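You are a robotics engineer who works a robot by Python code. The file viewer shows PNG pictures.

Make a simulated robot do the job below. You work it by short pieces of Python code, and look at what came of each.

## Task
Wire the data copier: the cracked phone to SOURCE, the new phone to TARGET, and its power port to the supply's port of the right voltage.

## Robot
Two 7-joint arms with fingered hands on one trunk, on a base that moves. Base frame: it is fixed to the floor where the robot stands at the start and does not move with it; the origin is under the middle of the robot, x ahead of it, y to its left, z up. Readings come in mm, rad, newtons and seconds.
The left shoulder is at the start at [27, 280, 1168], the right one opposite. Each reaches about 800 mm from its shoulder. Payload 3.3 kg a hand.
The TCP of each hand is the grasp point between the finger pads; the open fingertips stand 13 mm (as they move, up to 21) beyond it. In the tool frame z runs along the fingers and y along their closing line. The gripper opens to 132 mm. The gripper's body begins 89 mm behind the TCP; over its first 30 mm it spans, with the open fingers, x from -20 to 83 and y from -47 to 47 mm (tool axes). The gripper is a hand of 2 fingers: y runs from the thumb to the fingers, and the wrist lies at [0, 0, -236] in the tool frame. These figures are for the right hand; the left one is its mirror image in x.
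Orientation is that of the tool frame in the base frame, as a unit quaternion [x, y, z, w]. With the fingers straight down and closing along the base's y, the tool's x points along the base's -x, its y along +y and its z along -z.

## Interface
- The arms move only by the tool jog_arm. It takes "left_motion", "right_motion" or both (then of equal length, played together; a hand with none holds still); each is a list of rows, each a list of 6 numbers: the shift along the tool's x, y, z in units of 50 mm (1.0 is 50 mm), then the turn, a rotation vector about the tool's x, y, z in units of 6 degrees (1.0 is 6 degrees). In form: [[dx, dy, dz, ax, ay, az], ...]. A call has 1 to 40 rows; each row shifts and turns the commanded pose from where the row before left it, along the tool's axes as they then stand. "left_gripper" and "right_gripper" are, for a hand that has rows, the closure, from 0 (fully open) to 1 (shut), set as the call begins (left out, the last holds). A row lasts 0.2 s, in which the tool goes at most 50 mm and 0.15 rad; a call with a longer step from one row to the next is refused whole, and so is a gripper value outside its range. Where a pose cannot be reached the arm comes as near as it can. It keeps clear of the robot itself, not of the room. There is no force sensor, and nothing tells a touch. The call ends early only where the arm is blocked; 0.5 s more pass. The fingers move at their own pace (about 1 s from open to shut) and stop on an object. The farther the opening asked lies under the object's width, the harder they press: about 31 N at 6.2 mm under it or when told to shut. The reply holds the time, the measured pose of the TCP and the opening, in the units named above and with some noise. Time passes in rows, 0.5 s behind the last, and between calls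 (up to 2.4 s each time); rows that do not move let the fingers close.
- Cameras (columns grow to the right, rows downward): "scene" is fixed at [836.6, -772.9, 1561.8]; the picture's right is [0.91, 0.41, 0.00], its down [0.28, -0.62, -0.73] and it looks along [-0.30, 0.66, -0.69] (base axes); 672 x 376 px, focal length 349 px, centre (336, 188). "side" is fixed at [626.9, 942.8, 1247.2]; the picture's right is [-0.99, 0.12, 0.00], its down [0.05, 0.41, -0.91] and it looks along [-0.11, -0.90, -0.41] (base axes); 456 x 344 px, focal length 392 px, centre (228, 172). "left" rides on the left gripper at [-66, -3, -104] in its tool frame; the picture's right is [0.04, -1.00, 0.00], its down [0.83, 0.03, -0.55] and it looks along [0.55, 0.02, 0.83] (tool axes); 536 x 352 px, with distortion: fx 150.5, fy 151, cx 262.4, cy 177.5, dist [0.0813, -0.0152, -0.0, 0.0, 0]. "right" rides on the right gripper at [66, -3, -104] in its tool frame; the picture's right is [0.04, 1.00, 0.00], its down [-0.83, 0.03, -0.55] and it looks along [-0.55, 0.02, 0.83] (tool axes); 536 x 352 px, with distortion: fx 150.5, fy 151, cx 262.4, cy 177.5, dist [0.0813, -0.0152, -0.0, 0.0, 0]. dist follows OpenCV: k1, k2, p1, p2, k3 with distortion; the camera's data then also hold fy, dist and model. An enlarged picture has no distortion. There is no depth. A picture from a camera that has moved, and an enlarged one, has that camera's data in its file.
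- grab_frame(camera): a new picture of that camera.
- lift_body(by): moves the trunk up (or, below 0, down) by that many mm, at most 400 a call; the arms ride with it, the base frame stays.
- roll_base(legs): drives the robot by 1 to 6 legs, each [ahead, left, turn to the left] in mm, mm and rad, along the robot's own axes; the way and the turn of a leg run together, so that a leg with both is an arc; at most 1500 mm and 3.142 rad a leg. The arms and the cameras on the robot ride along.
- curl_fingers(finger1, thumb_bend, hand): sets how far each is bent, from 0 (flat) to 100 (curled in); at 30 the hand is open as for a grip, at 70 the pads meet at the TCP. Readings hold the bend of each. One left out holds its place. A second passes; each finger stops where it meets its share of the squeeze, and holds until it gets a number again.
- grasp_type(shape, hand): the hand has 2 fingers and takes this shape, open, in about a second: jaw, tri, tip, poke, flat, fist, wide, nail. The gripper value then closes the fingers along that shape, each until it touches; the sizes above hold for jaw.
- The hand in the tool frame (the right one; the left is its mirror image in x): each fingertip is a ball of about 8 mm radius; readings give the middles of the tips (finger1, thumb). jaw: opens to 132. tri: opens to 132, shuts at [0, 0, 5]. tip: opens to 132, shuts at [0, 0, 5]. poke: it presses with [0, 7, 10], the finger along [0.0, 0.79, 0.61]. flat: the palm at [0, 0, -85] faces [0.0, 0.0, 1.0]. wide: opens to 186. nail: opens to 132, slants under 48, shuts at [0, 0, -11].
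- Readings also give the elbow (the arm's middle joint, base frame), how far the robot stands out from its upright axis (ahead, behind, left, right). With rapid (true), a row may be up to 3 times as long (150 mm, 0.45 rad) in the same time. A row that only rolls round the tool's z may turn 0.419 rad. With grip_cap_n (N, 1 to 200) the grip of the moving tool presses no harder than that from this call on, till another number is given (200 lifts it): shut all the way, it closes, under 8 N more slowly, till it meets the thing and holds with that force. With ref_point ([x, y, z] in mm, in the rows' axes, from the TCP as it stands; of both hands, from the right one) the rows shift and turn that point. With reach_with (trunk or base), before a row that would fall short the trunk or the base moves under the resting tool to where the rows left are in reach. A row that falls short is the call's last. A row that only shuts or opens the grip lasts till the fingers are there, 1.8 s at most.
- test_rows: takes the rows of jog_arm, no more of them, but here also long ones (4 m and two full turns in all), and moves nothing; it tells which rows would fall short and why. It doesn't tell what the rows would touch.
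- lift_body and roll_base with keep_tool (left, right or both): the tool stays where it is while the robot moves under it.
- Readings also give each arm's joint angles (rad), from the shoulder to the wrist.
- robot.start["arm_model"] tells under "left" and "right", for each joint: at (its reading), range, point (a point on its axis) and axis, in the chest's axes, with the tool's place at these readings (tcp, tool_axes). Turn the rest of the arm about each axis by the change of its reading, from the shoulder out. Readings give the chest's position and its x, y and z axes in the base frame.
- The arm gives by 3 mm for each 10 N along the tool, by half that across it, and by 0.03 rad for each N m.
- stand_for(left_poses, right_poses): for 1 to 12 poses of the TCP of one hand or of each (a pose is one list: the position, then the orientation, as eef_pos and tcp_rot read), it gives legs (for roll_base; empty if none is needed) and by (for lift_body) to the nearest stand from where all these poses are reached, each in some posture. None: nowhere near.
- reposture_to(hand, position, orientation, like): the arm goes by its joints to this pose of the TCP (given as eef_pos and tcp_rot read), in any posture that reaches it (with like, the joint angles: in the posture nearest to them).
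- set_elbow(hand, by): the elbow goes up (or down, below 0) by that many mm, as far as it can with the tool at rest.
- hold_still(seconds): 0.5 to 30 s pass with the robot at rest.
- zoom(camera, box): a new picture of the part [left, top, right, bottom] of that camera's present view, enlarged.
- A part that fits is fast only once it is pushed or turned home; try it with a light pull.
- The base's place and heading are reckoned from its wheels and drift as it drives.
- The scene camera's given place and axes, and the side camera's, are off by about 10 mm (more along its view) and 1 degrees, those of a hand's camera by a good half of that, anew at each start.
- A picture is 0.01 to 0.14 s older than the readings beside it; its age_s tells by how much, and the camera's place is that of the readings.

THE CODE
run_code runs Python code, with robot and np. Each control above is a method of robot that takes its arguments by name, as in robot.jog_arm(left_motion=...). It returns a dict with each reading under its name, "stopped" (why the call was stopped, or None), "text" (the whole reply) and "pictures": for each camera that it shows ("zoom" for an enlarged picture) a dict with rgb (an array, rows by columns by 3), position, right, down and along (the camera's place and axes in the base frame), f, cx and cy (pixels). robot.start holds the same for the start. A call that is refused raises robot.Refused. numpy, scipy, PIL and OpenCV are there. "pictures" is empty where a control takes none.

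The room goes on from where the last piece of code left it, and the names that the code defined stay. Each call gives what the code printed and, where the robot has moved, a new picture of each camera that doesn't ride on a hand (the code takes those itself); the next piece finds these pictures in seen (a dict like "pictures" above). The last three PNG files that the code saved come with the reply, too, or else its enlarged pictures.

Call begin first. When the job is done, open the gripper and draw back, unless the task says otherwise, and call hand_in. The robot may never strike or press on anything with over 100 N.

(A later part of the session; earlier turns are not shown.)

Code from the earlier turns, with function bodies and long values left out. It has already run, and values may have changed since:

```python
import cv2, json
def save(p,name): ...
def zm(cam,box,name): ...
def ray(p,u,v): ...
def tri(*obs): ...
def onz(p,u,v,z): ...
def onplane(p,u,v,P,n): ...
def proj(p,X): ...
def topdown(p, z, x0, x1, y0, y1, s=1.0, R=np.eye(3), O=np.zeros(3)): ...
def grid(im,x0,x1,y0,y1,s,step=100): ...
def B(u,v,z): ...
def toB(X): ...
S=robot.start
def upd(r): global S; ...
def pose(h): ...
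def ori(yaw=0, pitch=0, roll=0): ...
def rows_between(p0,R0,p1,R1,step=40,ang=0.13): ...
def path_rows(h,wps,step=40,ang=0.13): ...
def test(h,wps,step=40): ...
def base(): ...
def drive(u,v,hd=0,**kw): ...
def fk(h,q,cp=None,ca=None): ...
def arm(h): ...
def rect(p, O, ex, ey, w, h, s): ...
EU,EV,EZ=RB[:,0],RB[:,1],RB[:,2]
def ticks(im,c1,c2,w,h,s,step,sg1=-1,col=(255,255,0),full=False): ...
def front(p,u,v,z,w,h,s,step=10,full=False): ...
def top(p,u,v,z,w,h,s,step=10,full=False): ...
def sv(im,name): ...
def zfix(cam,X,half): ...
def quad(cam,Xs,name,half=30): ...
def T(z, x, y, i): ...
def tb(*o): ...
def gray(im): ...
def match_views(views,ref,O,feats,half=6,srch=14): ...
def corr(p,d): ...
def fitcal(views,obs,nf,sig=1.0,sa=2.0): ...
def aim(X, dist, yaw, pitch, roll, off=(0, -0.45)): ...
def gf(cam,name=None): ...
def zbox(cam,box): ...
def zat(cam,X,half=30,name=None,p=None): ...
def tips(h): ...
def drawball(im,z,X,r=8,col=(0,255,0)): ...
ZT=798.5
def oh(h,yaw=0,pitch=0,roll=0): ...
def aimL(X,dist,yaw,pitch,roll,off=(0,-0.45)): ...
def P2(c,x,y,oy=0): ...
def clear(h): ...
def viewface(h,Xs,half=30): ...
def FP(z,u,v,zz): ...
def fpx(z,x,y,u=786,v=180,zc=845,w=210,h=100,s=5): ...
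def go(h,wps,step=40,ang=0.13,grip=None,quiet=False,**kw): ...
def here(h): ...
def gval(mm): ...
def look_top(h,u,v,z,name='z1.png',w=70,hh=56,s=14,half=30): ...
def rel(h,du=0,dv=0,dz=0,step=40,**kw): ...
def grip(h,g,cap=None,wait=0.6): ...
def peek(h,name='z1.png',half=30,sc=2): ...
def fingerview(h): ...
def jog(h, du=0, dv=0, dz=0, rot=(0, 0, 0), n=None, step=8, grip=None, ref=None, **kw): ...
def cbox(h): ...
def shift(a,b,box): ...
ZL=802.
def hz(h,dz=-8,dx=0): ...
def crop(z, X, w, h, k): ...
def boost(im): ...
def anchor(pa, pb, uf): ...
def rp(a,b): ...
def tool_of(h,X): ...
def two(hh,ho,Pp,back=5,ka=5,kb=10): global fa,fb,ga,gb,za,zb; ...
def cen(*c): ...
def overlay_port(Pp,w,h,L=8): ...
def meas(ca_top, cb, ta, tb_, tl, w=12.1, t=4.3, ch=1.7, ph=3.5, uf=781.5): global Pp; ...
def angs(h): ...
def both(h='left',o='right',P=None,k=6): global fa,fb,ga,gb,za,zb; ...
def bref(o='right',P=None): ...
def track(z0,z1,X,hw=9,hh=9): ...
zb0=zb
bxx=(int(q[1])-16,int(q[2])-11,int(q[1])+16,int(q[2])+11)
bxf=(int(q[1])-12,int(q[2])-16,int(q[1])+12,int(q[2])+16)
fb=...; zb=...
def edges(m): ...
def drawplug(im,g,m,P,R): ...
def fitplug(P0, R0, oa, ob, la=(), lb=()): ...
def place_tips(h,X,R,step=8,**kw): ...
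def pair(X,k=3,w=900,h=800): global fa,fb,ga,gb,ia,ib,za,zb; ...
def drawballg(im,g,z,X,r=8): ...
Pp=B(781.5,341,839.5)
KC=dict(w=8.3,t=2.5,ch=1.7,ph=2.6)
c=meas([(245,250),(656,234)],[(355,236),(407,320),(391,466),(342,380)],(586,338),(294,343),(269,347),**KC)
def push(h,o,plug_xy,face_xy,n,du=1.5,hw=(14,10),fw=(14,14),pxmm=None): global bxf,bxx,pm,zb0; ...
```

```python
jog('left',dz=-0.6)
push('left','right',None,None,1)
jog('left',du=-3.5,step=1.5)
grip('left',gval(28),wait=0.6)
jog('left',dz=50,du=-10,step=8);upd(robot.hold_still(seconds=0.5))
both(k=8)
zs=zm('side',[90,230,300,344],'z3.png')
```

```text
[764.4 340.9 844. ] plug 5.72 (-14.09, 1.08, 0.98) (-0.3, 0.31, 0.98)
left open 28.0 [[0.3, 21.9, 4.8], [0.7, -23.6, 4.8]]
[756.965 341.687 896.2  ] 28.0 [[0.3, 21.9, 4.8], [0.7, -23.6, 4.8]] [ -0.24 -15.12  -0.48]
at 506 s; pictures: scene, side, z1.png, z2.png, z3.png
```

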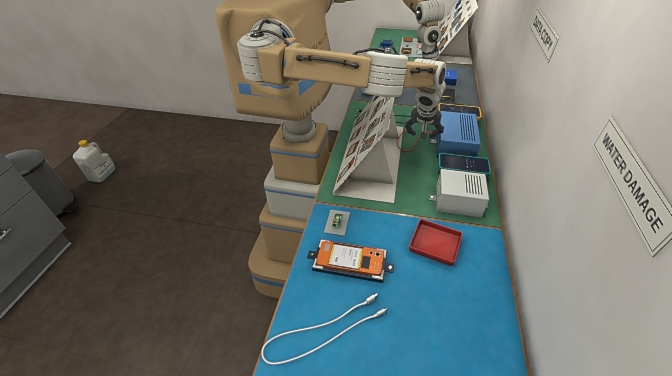

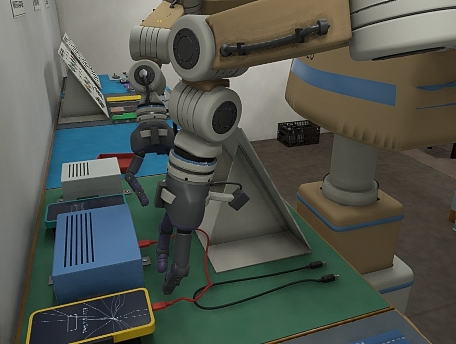

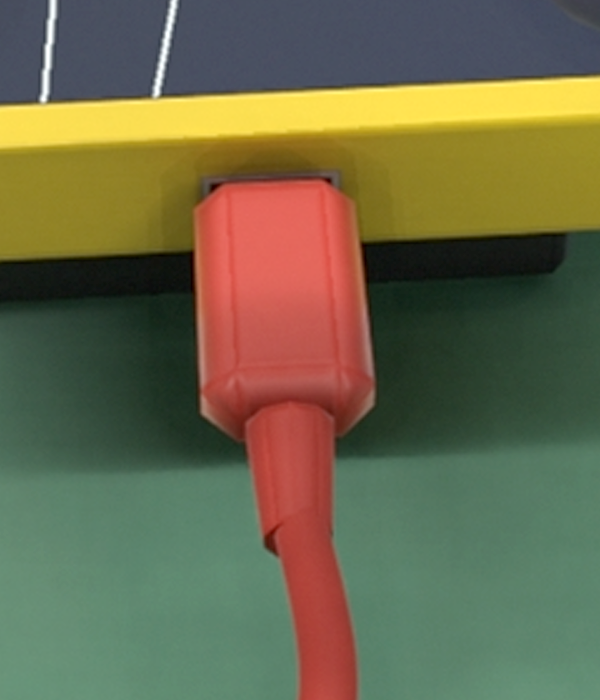

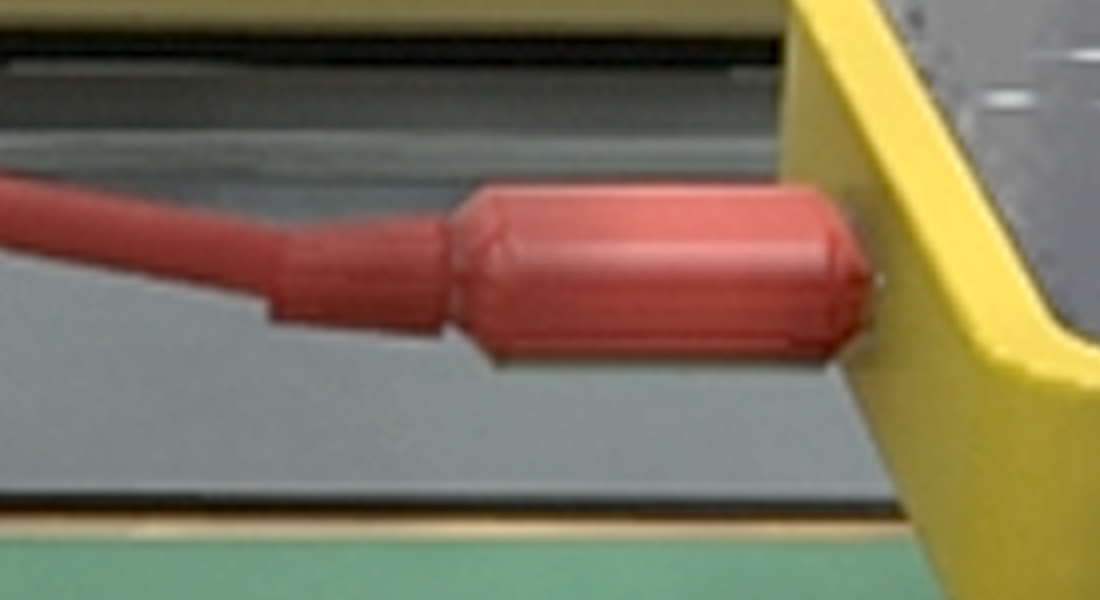

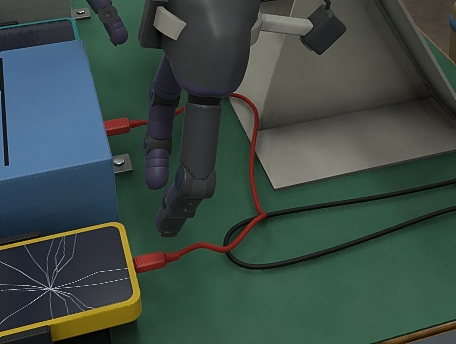

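```python
go('left',[(B(740,380,1000),oh('left',0,10)),(B(720,380,1150),oh('left',0,0))],step=30,grip=gval(60))
go('right',[(B(725,0,950),oh('right',88,20)),(B(735,-100,1150),oh('right',60,5)),(B(720,-120,1150),oh('right',0,0))],step=30,grip=gval(60))
upd(robot.hold_still(seconds=0.5))
pl=gf('left');pr=gf('right')
zl=zat('left',B(700,250,800),75);zr=zat('right',B(700,-30,800),75)
sv(np.vstack([top(zl,700,200,803,560,260,2.2,50),top(zr,700,0,803,560,260,2.2,50)]),'z1.png')
upd(robot.lift_body(by=90));go('right',[(B(640,-200,1200),oh('right',0,0))],step=30);go('left',[(B(620,380,1200),oh('left',0,0))],step=30)
drive(262,-240)
```

```text
left at B [ 720.6  377.9 1148.3] err [ 0.6 -2.1 -1.7] ang [-0.1  0.1  0.3] open 60.1
right at B [ 718.8 -119.2 1150.8] err [-1.2  0.8  0.8] ang [0.  0.3 0.2] open 59.7
right at B [ 638.7 -201.1 1198.6] err [-1.3 -1.1 -1.4] ang [-0.  -0.3 -0.2] open 59.7
left at B [ 621.5  382.1 1201. ] err [1.5 2.1 1. ] ang [ 0.3 -0.4 -0.1] open 60.1
base B [ 260.4 -247.4    0. ] hd -1.0
at 522 s; pictures: scene, side, z1.png
```

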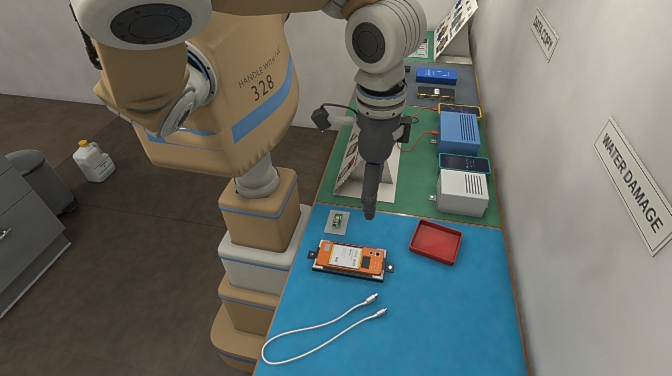

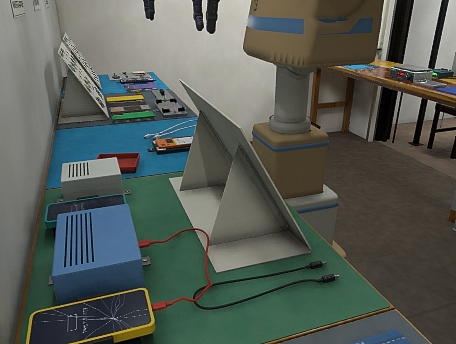

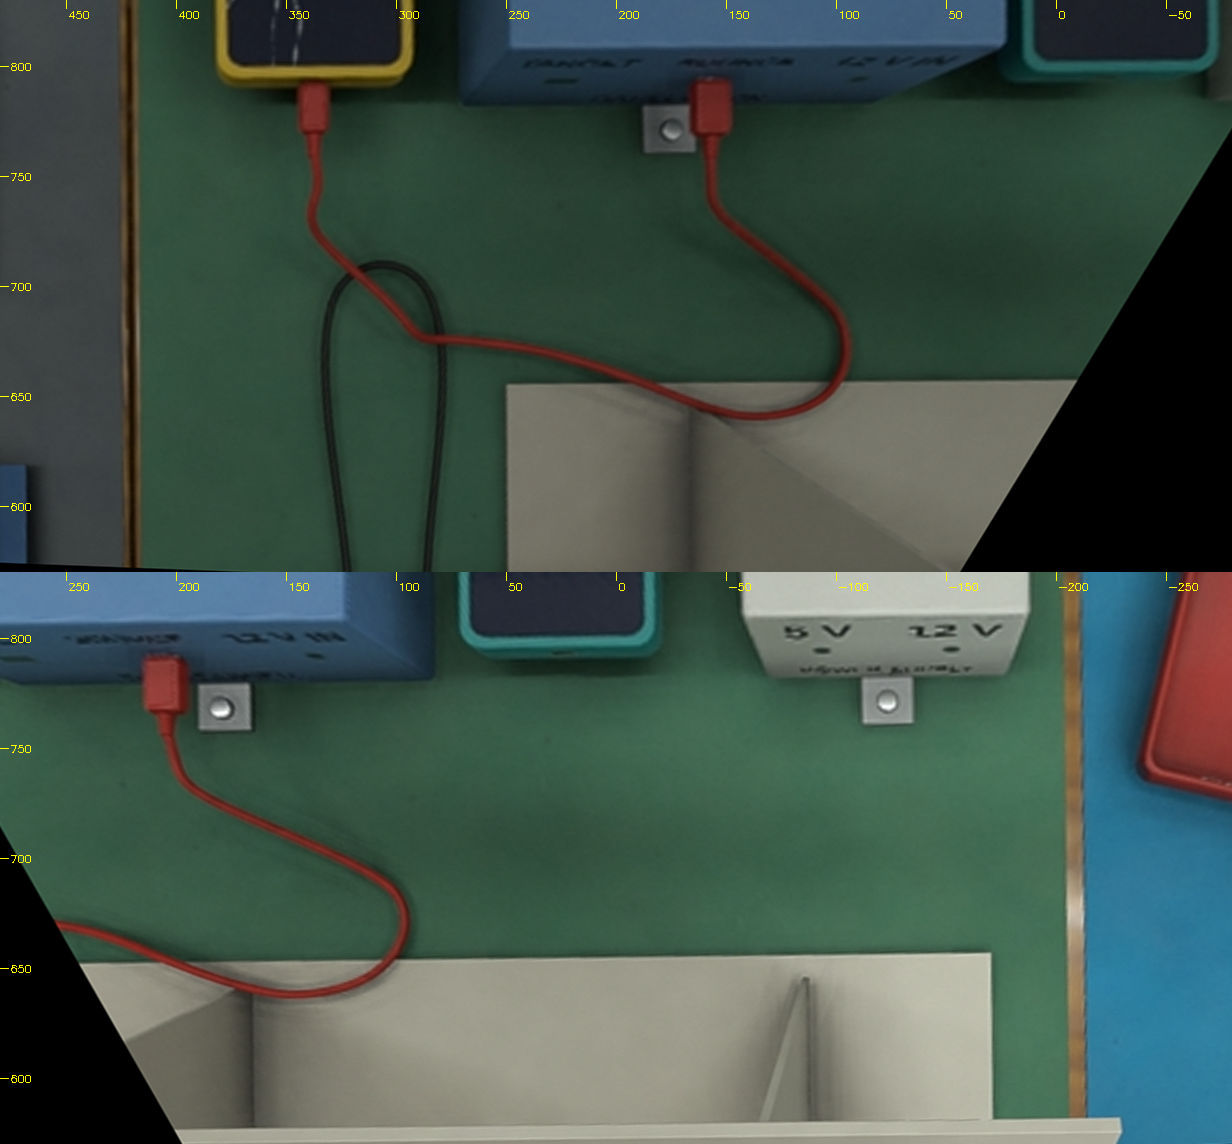

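```python
w=[(B(660,-530,1000),oh('right',20,0)),(B(672,-525,850),oh('right',38,-10))]
t=test('right',w+[(B(668,-528,812),oh('right',38,-10))]);print(t)
go('right',w,grip=gval(40));arm('right');upd(robot.hold_still(seconds=0.6))
zz,f=look_top('right',664,-532,ZT+12,'z1.png',w=90,hh=70,s=11,half=35)
```

```text
every row is in reach
right fingertips at the last pose, as now bent (base frame): [[734.0, -348.0, 808.0], [793.0, -397.0, 809.0]]
right at B [ 673.2 -524.7  850. ] err [1.2 0.3 0. ] ang [-0.2 -0.  -0.1] open 40.6
right q [1.457, 0.225, -2.215, 1.049, -1.093, 0.244, 0.22] elbow [ 562. -572. 1265.] j5 [ 699. -479. 1154.] wrist [ 703. -497. 1085.] chest [ 265. -245. 1316.]
at 525 s; pictures: scene, side, z1.png
```

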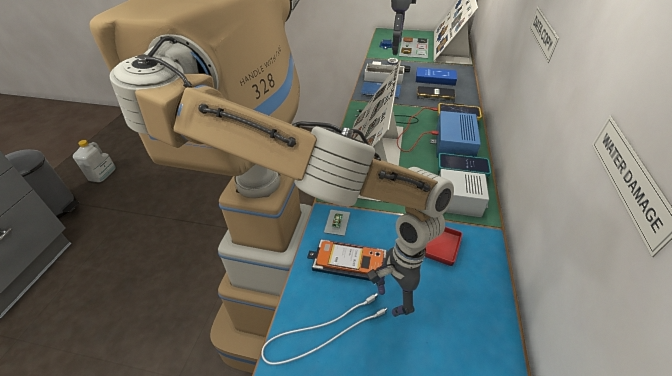

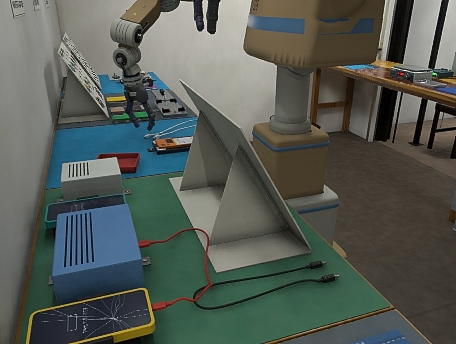

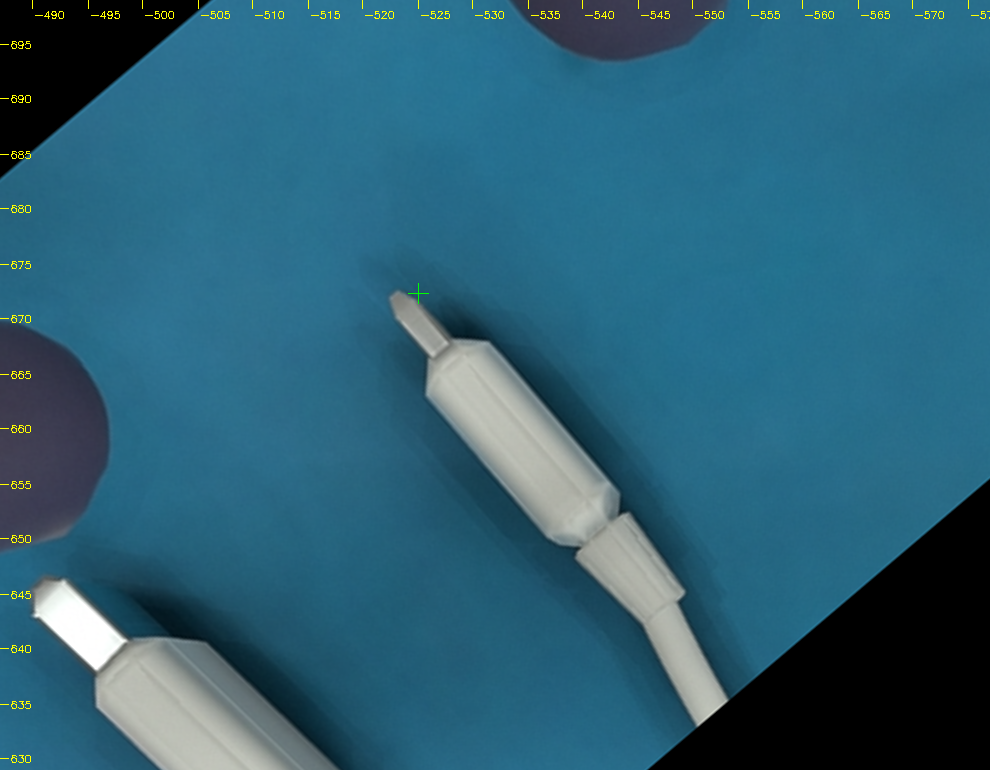

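```python
grip('right',gval(18),wait=0.8)
Rw=oh('right',41,-10)
place_tips('right',B(663.6,-530.3,822),Rw);place_tips('right',B(663.6,-530.3,808.5),Rw,step=4);upd(robot.hold_still(seconds=0.5))
zz,f=look_top('right',660,-533,ZT+11,'z1.png',w=70,hh=56,s=12)
```

```text
right open 18.2 [[0.0, 17.2, 5.1], [0.1, -17.2, 5.5]]
right at B [ 662.8 -529.1  829. ] err [-1.5  0.6  1.8] ang [0.2 0.4 0.2] open 18.2
right at B [ 665.  -529.4  815.3] err [0.7 0.3 1.6] ang [ 0.3 -0.   0. ] open 18.6
at 531 s; pictures: scene, side, z1.png
```

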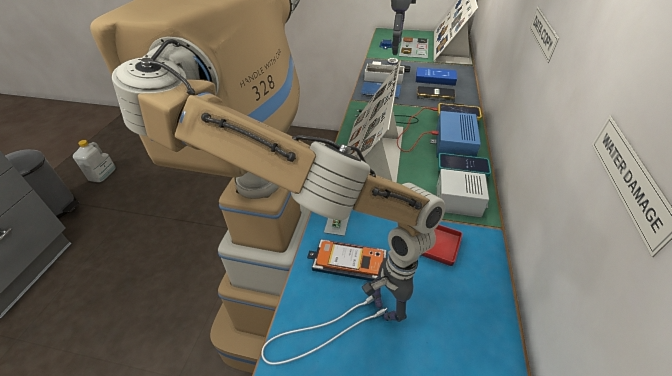

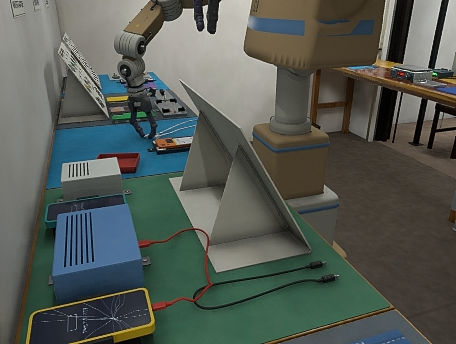

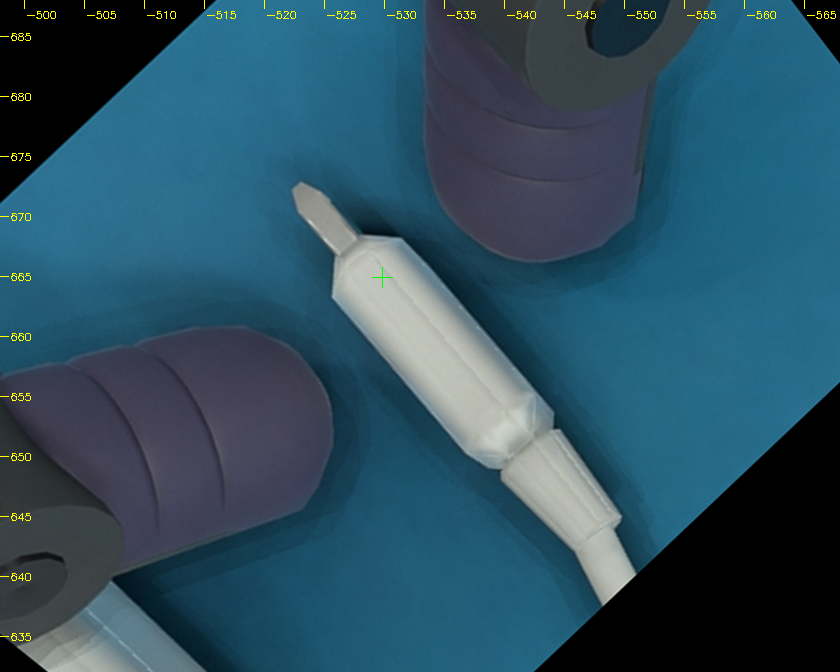

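```python
jog('right',dz=-0.7,du=-0.5,dv=-0.4)
grip('right',1,cap=15)
jog('right',dz=30,step=6);upd(robot.hold_still(seconds=0.5));print(here('right'),S['right_opening'],S['right_fingertips'])
z=peek('right','z1.png',sc=1)
if S['right_opening']>2:
    go('right',[(B(690,-560,950),oh('right',40,0)),(B(720,-560,1150),oh('right',35,20))],step=20)
    zm('scene',[230,200,500,376],'z2.png')
```

```text
right open 7.5 [[-0.1, 11.1, 4.6], [-0.6, -8.6, 3.7]]
[ 664.388 -529.796  842.7  ] 6.3 [[-0.3, 11.5, 3.8], [0.8, -8.2, 4.0]]
right at B [ 718.5 -560.7 1148.8] err [-1.5 -0.7 -1.2] ang [-0.3 -0.4 -0.3] open 5.4
at 539 s; pictures: scene, side, z1.png, z2.png
```

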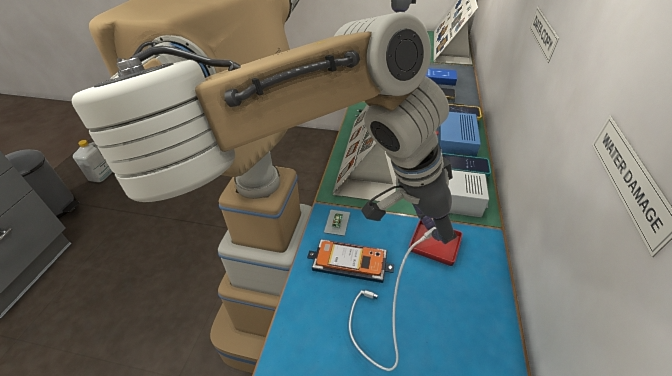

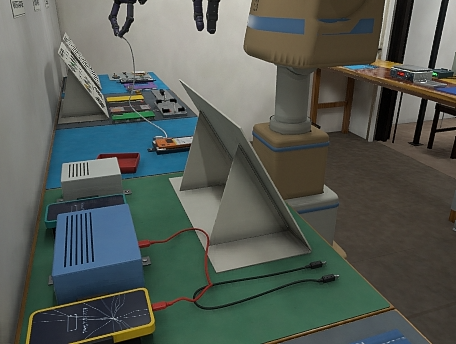

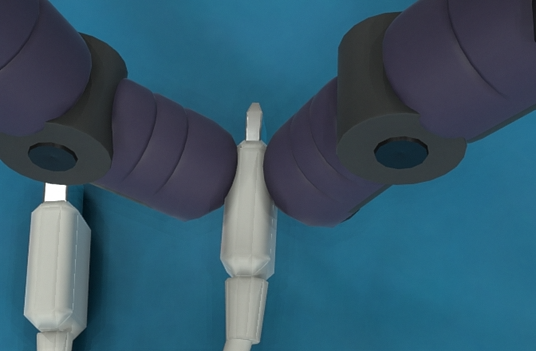

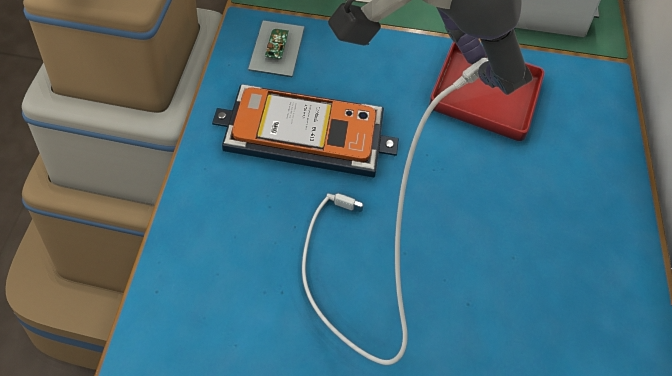

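```python
upd(robot.lift_body(by=150));print(here('right'),here('left'))
w=[(B(730,-545,1400),oh('right',35,35)),(B(735,-530,1490),oh('right',35,48))]
t=test('right',w);print(t)
if t.startswith('every'):
    go('right',w,step=10,ang=0.05);arm('right');upd(robot.hold_still(seconds=3))
zs=zm('side',[60,30,220,150],'z1.png');zc=zm('scene',[330,200,530,376],'z2.png');z=peek('right','z3.png',sc=1)
```

```text
[ 718.48  -559.603 1299.6  ] [ 605.811   33.82  1350.   ]
every row is in reach
right fingertips at the last pose, as now bent (base frame): [[824.0, -349.0, 1488.0], [839.0, -364.0, 1488.0]]
right at B [ 735.5 -530.  1491.1] err [ 0.5 -0.   1.1] ang [ 0.2  0.3 -0.1] open 5.4
right q [2.309, 1.005, -1.597, 1.77, -1.227, 0.318, 0.372] elbow [ 404. -759. 1586.] j5 [ 529. -644. 1691.] wrist [ 587. -629. 1652.] chest [ 262. -247. 1464.]
at 550 s; pictures: scene, side, z1.png, z2.png, z3.png
```

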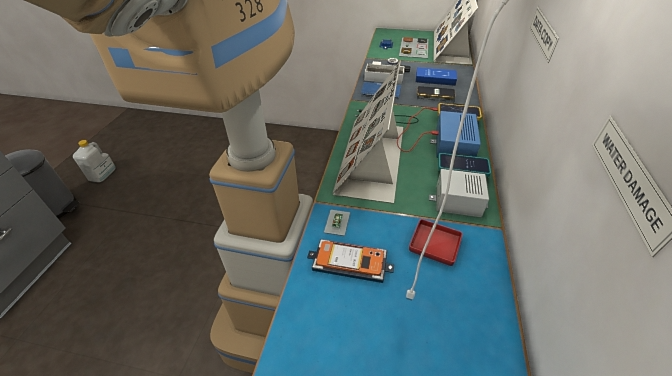

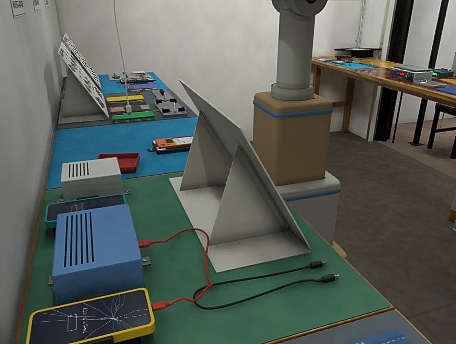

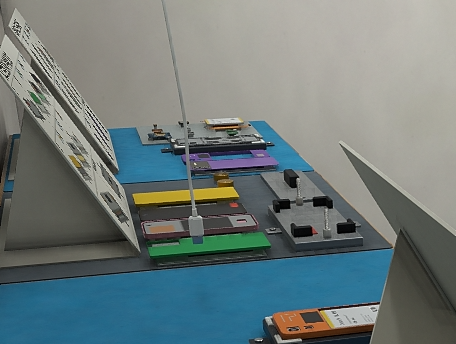

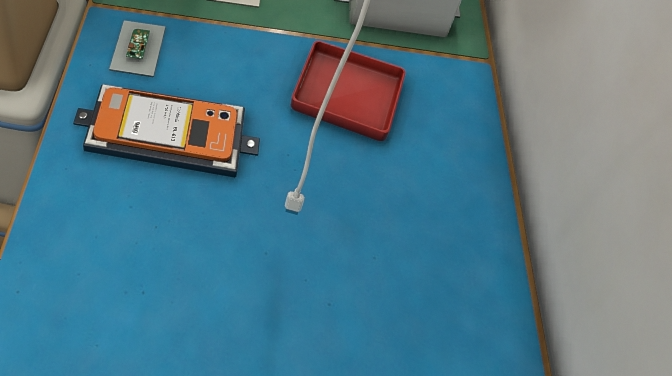

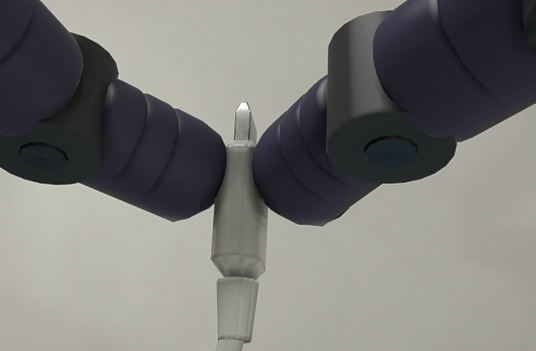

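```python
rel('right',du=-10,step=8)
drive(262,10);upd(robot.hold_still(seconds=2));print(here('right'),here('left'))
w=[(B(728,-100,1488),oh('right',45,48)),(B(726,60,1470),oh('right',50,48))]
t=test('right',w);print(t)
if t.startswith('every'):
    go('right',w,step=10,ang=0.05);arm('right');upd(robot.hold_still(seconds=3))
zs=zm('side',[60,140,260,290],'z1.png');zc=zm('scene',[350,100,500,230],'z2.png')
```

```text
right at B [ 725.4 -530.1 1490.6] err [-0.1 -0.2 -0.3] ang [-0.1 -0.2 -0. ] open 5.3
base B [260.8  12.2   0. ] hd -0.0
[ 730.913 -266.934 1490.7  ] [ 605.453  294.582 1350.1  ]
every row is in reach
right fingertips at the last pose, as now bent (base frame): [[686.0, 223.0, 1467.0], [703.0, 213.0, 1467.0]]
right at B [ 723.9   60.6 1469.5] err [-2.1  0.6 -0.5] ang [ 0.1 -0.1  0.1] open 5.3
right q [2.168, 0.215, -1.525, 1.606, -1.011, 0.086, 0.731] elbow [ 520. -303. 1631.] j5 [ 568. -113. 1674.] wrist [ 607.  -74. 1629.] chest [ 266.   12. 1465.]
at 566 s; pictures: scene, side, z1.png, z2.png
```

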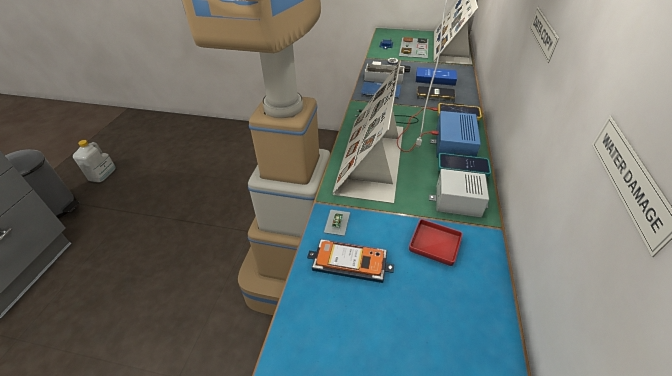

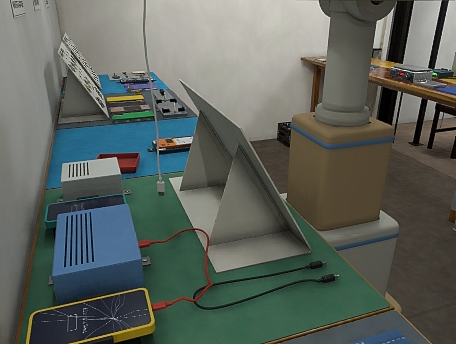

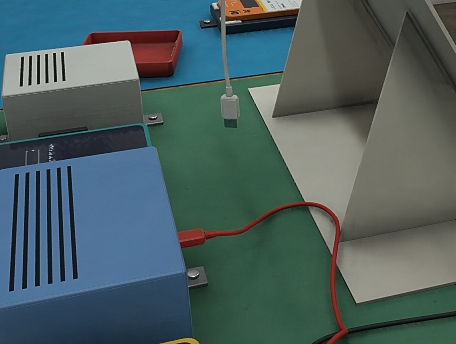

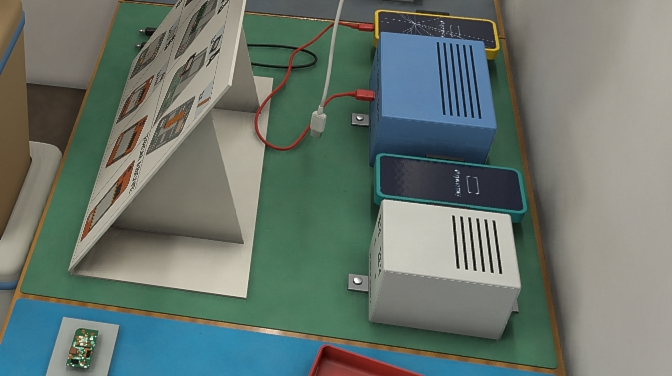

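```python
X=tb((zs,230,127),(zc,316,137))
upd(robot.lift_body(by=-(X[2]-800)-2));print(here('right'))
z0_=here('right')[2]
go('right',[(B(724,0,z0_-22),oh('right',48,44)),(B(724,-80,z0_-82),oh('right',40,35))],step=8,ang=0.05)
zs=zm('side',[60,140,260,290],'z1.png')
upd(robot.lift_body(by=-80));print(here('right'),here('left'))
go('right',[(B(724,-190,1170),oh('right',25,20))],step=10,ang=0.05)
upd(robot.lift_body(by=-60));print(here('right'),here('left'),S['chest position'])
zc=zm('scene',[350,100,500,230],'z2.png')
```

```text
[716.4  48.2 861.4] [10.1, 10.1]
[ 723.582   61.364 1407.3  ]
right at B [ 723.8  -81.2 1324.5] err [-0.2 -1.2 -0.8] ang [-0.1  0.3  0.1] open 5.3
[ 723.337  -81.053 1245.7  ] [ 606.32   294.803 1208.7  ]
right at B [ 724.2 -189.5 1171.1] err [0.2 0.5 1.1] ang [-0.1 -0.1 -0. ] open 5.5
[ 725.084 -189.925 1108.2  ] [ 605.517  294.875 1148.   ] [258.4, 66.3, 1262.3]
at 581 s; pictures: scene, side, z1.png, z2.png
```

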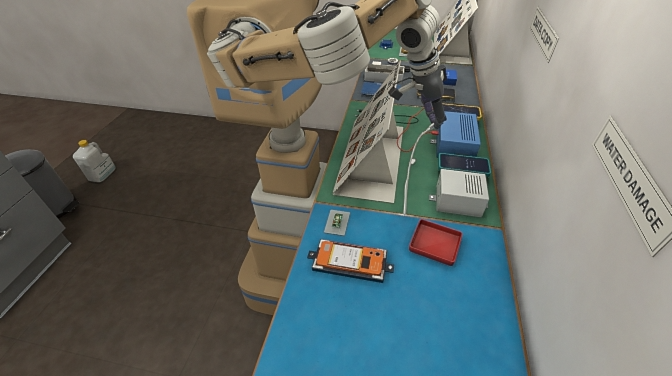

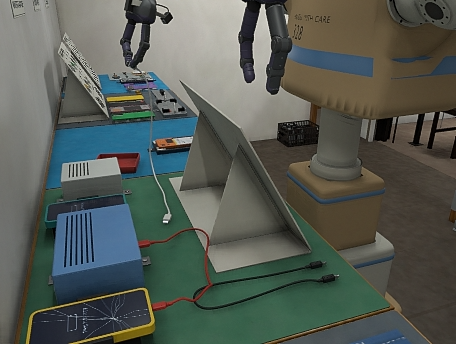

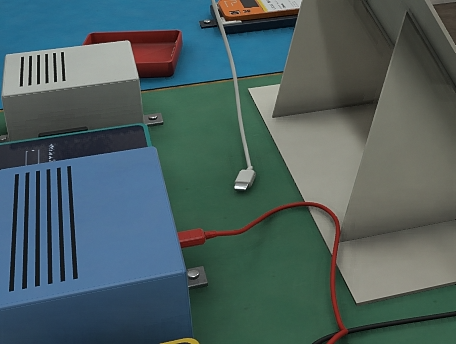

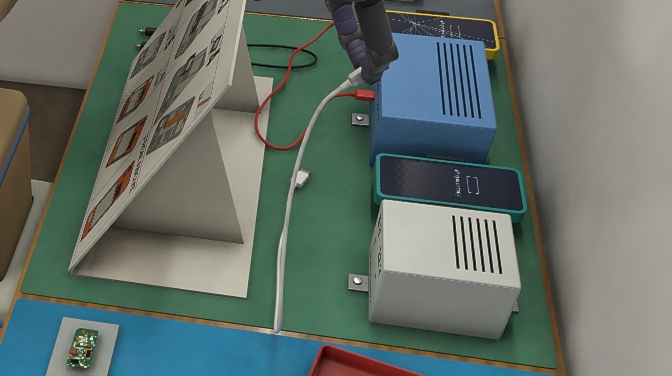

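```python
w=[(B(730,-215,1000),oh('right',45,10)),(B(725,-200,930),oh('right',80,20))]
t=test('right',w);print(t)
go('right',w,step=15,ang=0.08);arm('right');clear('right')
go('left',[(B(700,200,1150),oh('left',20))],step=30)
drive(278,-110,keep_tool='both');arm('right');arm('left')
upd(robot.grasp_type(shape='nail',hand='left'))
w=[(B(735,80,1100),oh('left',45)),(B(722,40,900),oh('left',60))]
t=test('left',w);print(t)
if t.startswith('every'):
    go('left',w,grip=gval(40),step=25);arm('left');clear('left');upd(robot.hold_still(seconds=0.6))
    zz,f=look_top('left',705,35,ZL+9,'z1.png',w=100,hh=80,s=10,half=35)
```

```text
every row is in reach
right fingertips at the last pose, as now bent (base frame): [[739.0, -40.0, 926.0], [759.0, -39.0, 927.0]]
right at B [ 724.5 -199.7  930.1] err [-0.5  0.3  0.1] ang [ 0.2 -0.2 -0.2] open 5.5
right q [1.716, 0.597, -2.004, 1.489, -0.897, 0.293, -0.436] elbow [ 536. -413. 1286.] j5 [ 682. -292. 1223.] wrist [ 704. -280. 1156.] chest [ 267.   10. 1263.]
 card clearance upper,fore,j5,wrist,hand [330, 207, 165, 133, 88] cam 161
left at B [ 698.   198.5 1150. ] err [-2.  -1.5  0. ] ang [ 0.  0. -0.] open 60.1
base B [ 280.8 -111.     0. ] hd -0.4
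right q [1.665, 0.326, -1.892, 1.497, -0.934, 0.166, -0.178] elbow [ 583. -460. 1277.] j5 [ 688. -299. 1223.] wrist [ 704. -279. 1157.] chest [ 284. -111. 1262.]
left q [2.452, 0.464, -2.337, 1.531, -1.321, 0.759, 1.213] elbow [ 491.  281. 1455.] j5 [ 656.  169. 1440.] wrist [ 694.  200. 1389.] chest [ 284. -111. 1262.]
every row is in reach
left fingertips at the last pose, as now bent (base frame): [[768.0, 171.0, 894.0], [628.0, 216.0, 895.0]]
left at B [724.9  39.4 897.4] err [ 2.9 -0.6 -2.6] ang [ 0.3 -0.2  0.2] open 39.4
left q [1.73, 0.115, -2.131, 1.307, -1.08, 0.271, 2.274] elbow [ 594.  176. 1288.] j5 [ 703.   30. 1205.] wrist [ 721.   36. 1137.] chest [ 286. -113. 1259.]
 card clearance upper,fore,j5,wrist,hand [221, 161, 124, 104, 80] cam 52
at 595 s; pictures: scene, side, z1.png
```

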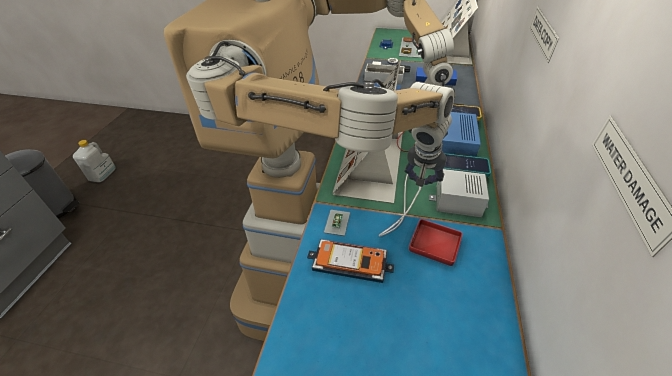

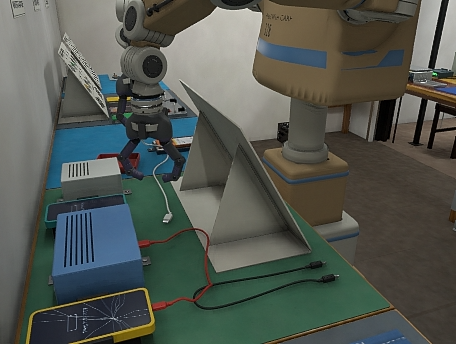

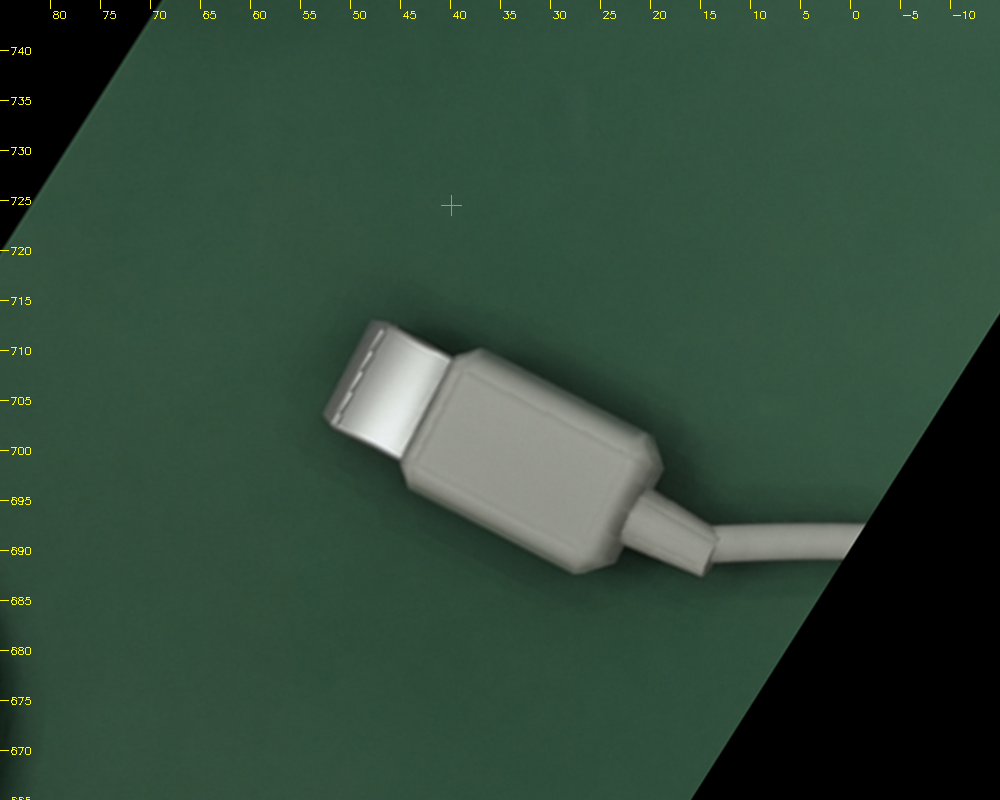

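```python
grip('left',gval(25))
Rw=oh('left',62.4)
go('left',[(B(699.2,32,850),Rw)],step=15);arm('left');clear('left')
go('left',[(B(699.2,32,812),Rw)],step=8);arm('left');clear('left')
zz,f=look_top('left',700,33,ZL+9,'z1.png',w=70,hh=56,s=12)
zs=zm('side',[110,50,260,170],'z3.png')
```

```text
left open 24.2 [[-0.6, 19.6, -10.7], [0.8, -20.8, -10.4]]
left at B [699.4  31.4 851.3] err [ 0.2 -0.6  1.3] ang [-0.1  0.3  0. ] open 24.4
left q [1.614, 0.124, -2.121, 1.353, -1.038, 0.147, 2.353] elbow [ 595.  178. 1254.] j5 [ 687.   28. 1159.] wrist [ 697.   31. 1089.] chest [ 286. -113. 1260.]
 card clearance upper,fore,j5,wrist,hand [188, 114, 81, 73, 48] cam 23
left at B [698.1  33.3 811.3] err [-1.1  1.3 -0.7] ang [-0.1 -0.2 -0.2] open 24.4
left q [1.543, 0.091, -2.187, 1.283, -0.958, 0.124, 2.337] elbow [ 593.  170. 1229.] j5 [ 685.   29. 1121.] wrist [ 693.   32. 1050.] chest [ 285. -113. 1257.]
 card clearance upper,fore,j5,wrist,hand [163, 85, 72, 65, 41] cam 15
at 599 s; pictures: scene, side, z1.png, z3.png
```

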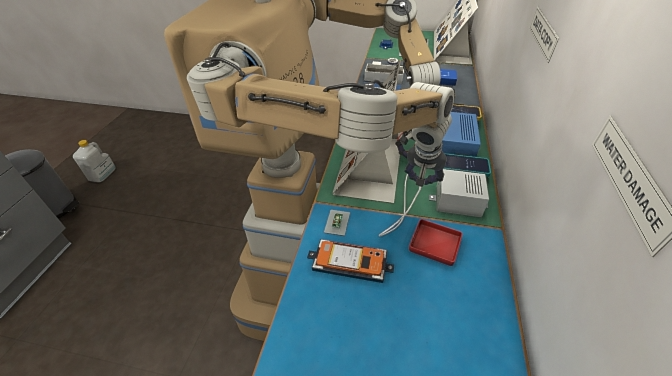

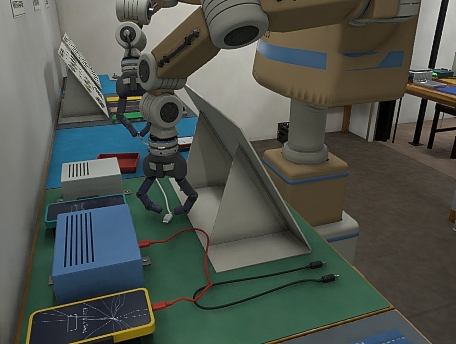

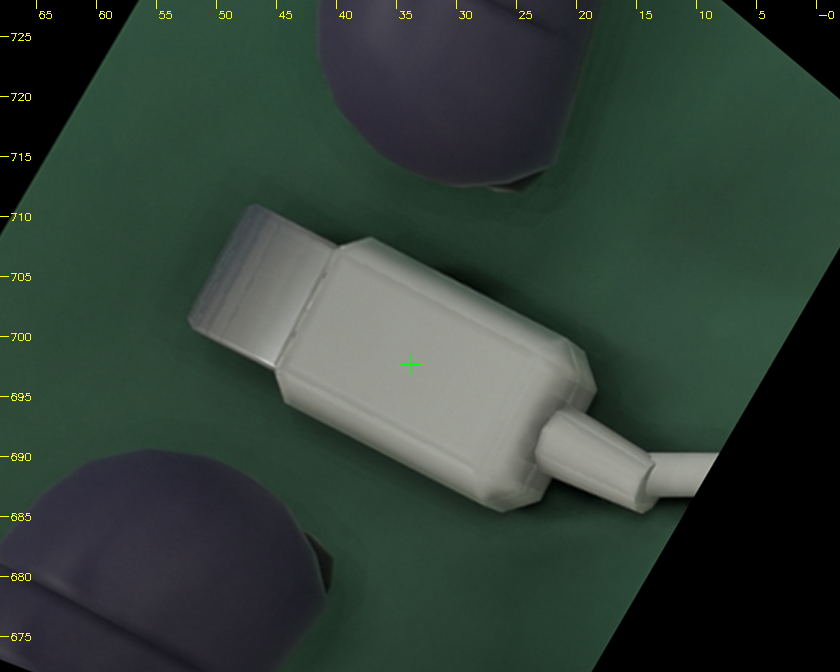

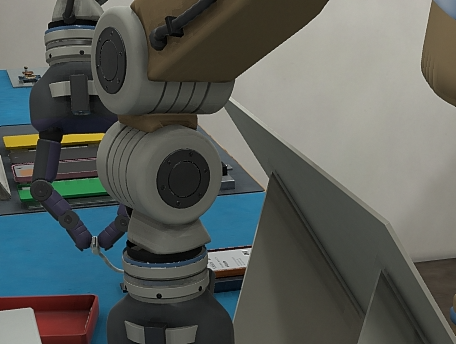

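```python
jog('left',dz=-9,du=-0.6,dv=-2.2,step=4);print(here('left'),S['left_fingertips'])
for i in range(3):
    jog('left',dz=-1.4);print(here('left'),S['left_fingertips'])
grip('left',1,cap=5)
z1=hz('left')
jog('left',dz=16,step=8);grip('left',1,cap=15);print(here('left'))
z2=hz('left')
sv(np.hstack([z1['rgb'][::-1,::-1],z2['rgb'][::-1,::-1]]),'z1.png');zs=zm('side',[130,180,206,237],'z2.png')
```

```text
[696.924  30.637 803.   ] [[-0.6, 19.6, -10.7], [0.8, -20.8, -10.4]]
[695.951  29.928 801.7  ] [[-0.6, 19.6, -10.7], [0.8, -20.8, -10.4]]
[697.056  30.302 800.6  ] [[-0.6, 19.6, -10.7], [0.8, -20.8, -10.4]]
[697.285  29.944 798.9  ] [[-0.6, 19.6, -10.7], [0.8, -20.8, -10.4]]
left open 12.2 [[0.4, 13.0, -11.1], [-0.2, -15.7, -12.6]]
left open 10.3 [[0.4, 11.5, -11.1], [0.4, -14.8, -12.2]]
[697.649  28.33  814.8  ]
at 605 s; pictures: scene, side, z1.png, z2.png
```

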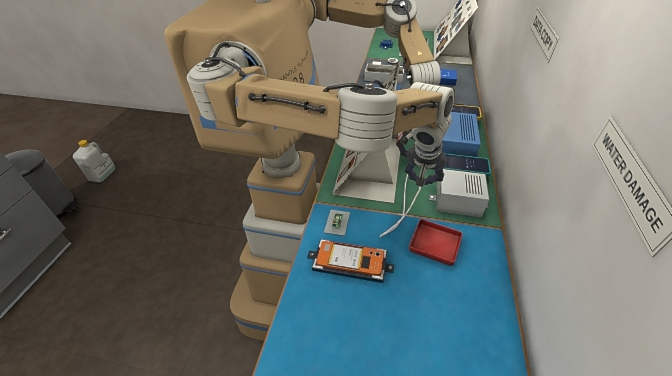

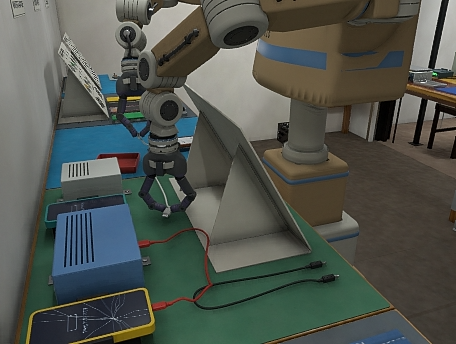

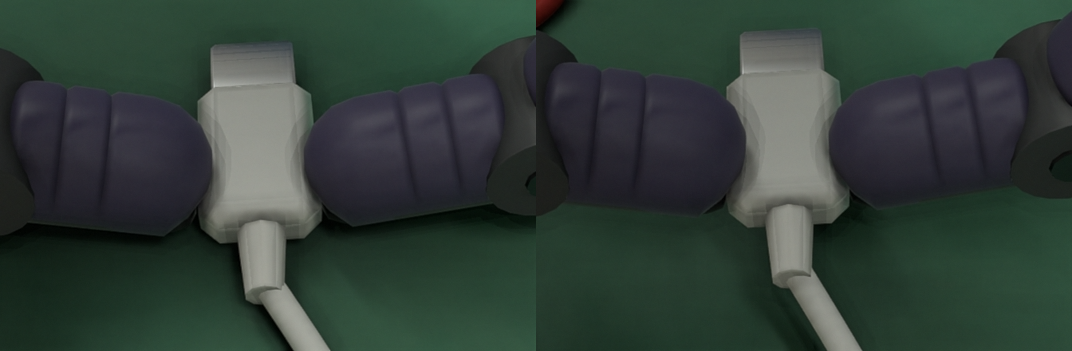

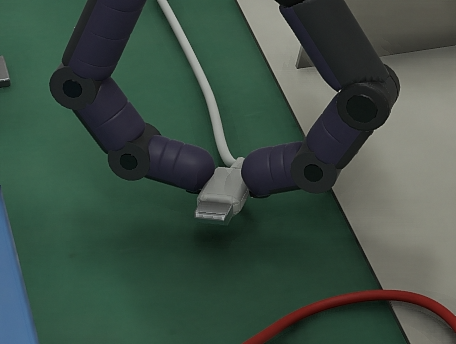

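```python
go('left',[(B(715,35,860),oh('left',55)),(B(730,60,885),oh('left',40))],step=10,ang=0.07);clear('left')
go('right',[(B(722,-140,915),oh('right',88,25))],step=12,ang=0.07);clear('right')
go('left',[(B(742,150,885),oh('left',5)),(B(745,236,880),oh('left',-2,0,3))],step=10,ang=0.07);clear('left')
drive(282,-30,keep_tool='both');upd(robot.lift_body(by=-30,keep_tool='both'))
go('left',[(B(746,237,835),oh('left',-2,0,3))],step=6);arm('left');clear('left')
w=[(B(719,-20,890),oh('right',88,25))];t=test('right',w);print(t)
if t.startswith('every'): go('right',w,step=12);arm('right');clear('right')
upd(robot.hold_still(seconds=0.6))
Pp=B(781.5,237.5,841)
two('left','right',Pp,back=12,ka=3,kb=7)
```

```text
left at B [728.7  61.2 883.3] err [-1.3  1.2 -1.7] ang [0.  0.  0.2] open 9.8
 card clearance upper,fore,j5,wrist,hand [217, 152, 121, 106, 82] cam 31
right at B [ 721.  -139.4  914. ] err [-1.   0.6 -1. ] ang [ 0.   0.1 -0. ] open 5.5
 card clearance upper,fore,j5,wrist,hand [314, 176, 133, 107, 78] cam 121
left at B [745.4 237.3 881.5] err [0.4 1.3 1.5] ang [-0.1 -0.  -0.1] open 9.9
 card clearance upper,fore,j5,wrist,hand [219, 158, 134, 121, 97] cam 27
base B [277.2 -29.    0. ] hd -0.6
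left at B [747.9 237.2 836. ] err [1.9 0.2 1. ] ang [ 0.1  0.1 -0.2] open 8.8
left q [1.656, 0.34, -2.147, 1.229, -1.103, 0.202, 0.89] elbow [ 588.  323. 1229.] j5 [ 731.  213. 1142.] wrist [ 743.  226. 1073.] chest [ 288.  -30. 1226.]
 card clearance upper,fore,j5,wrist,hand [179, 122, 124, 117, 93] cam 22
every row is in reach
right fingertips at the last pose, as now bent (base frame): [[695.0, 134.0, 885.0], [714.0, 137.0, 886.0]]
right at B [720.8 -20.  888.8] err [ 1.8 -0.  -1.2] ang [0.  0.1 0.1] open 5.5
right q [1.599, 0.08, -1.854, 1.258, -0.881, 0.232, -0.286] elbow [ 593. -307. 1219.] j5 [ 696. -143. 1170.] wrist [ 713. -119. 1105.] chest [ 287.  -29. 1224.]
 card clearance upper,fore,j5,wrist,hand [206, 126, 102, 93, 74] cam 78
at 624 s; pictures: scene, side, z1.png, z2.png
```

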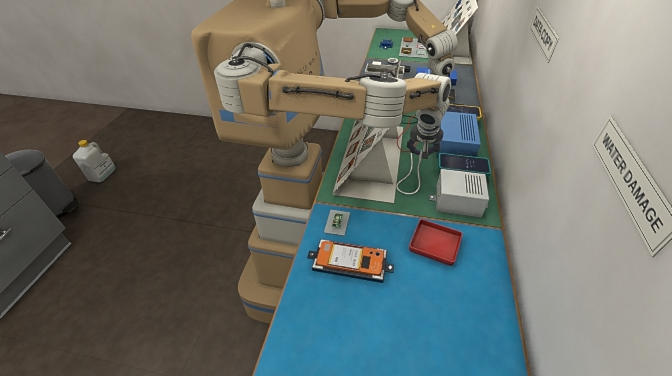

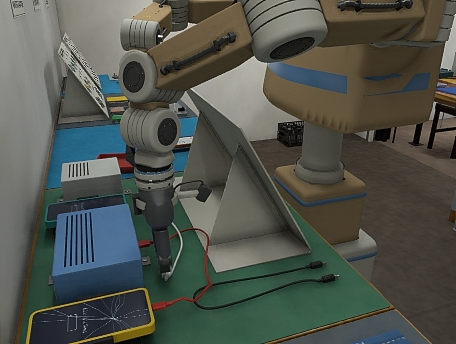

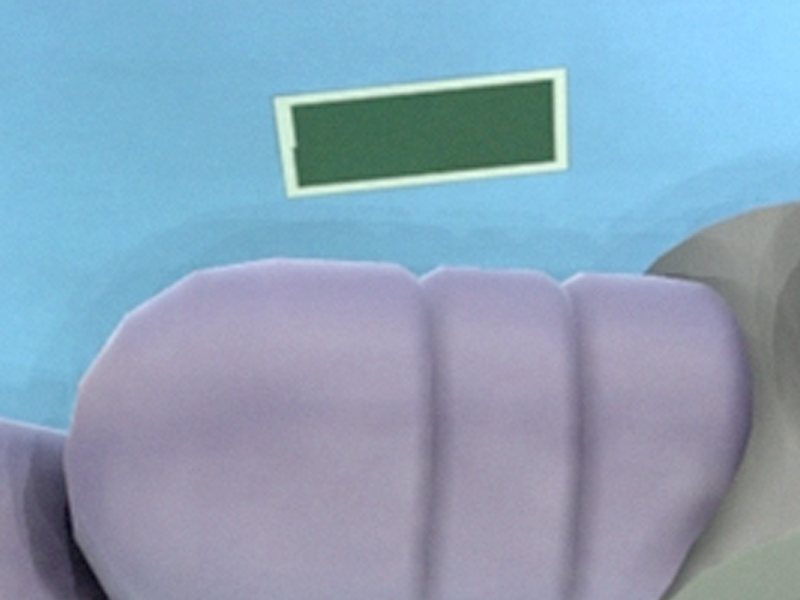

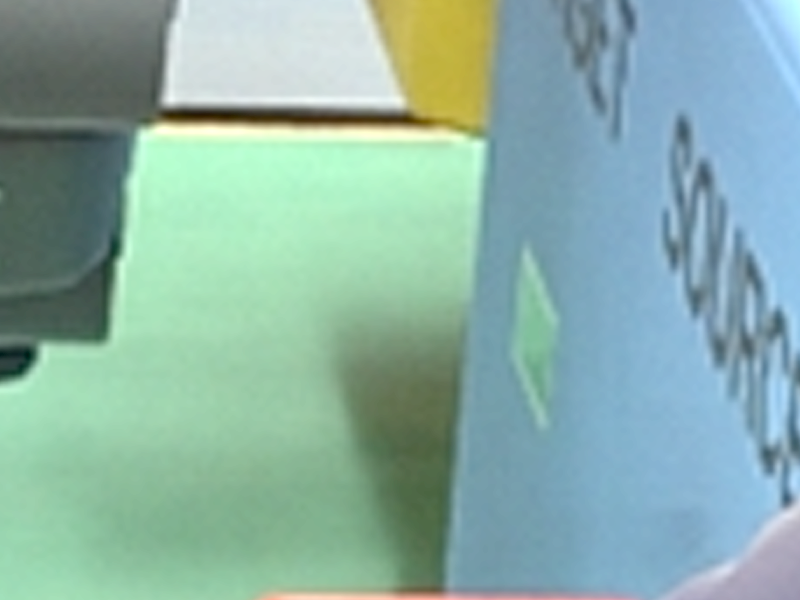

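```python
import inspect
print(here('left'),here('right'))
```

```text
[745.936 238.057 834.   ] [720.881 -20.029 888.8  ]
at 624 s; pictures: none, as the robot has not moved
```

```python
zm('side',[110,220,230,310],'z1.png')
z=zat('right',B(745,237,815),40);sv(boost(cv2.resize(z['rgb'],None,fx=2,fy=2,interpolation=cv2.INTER_CUBIC)),'z2.png')
p=gf('left');sv(cv2.resize(p['rgb'][::-1,::-1],None,fx=2,fy=2,interpolation=cv2.INTER_CUBIC),'z3.png')
print(S['left_opening'],S['left_fingertips'])
```

```text
0.0 [[0.0, -4.9, -20.7], [0.4, -10.5, -7.8]]
at 626 s; pictures: z1.png, z2.png, z3.png
```

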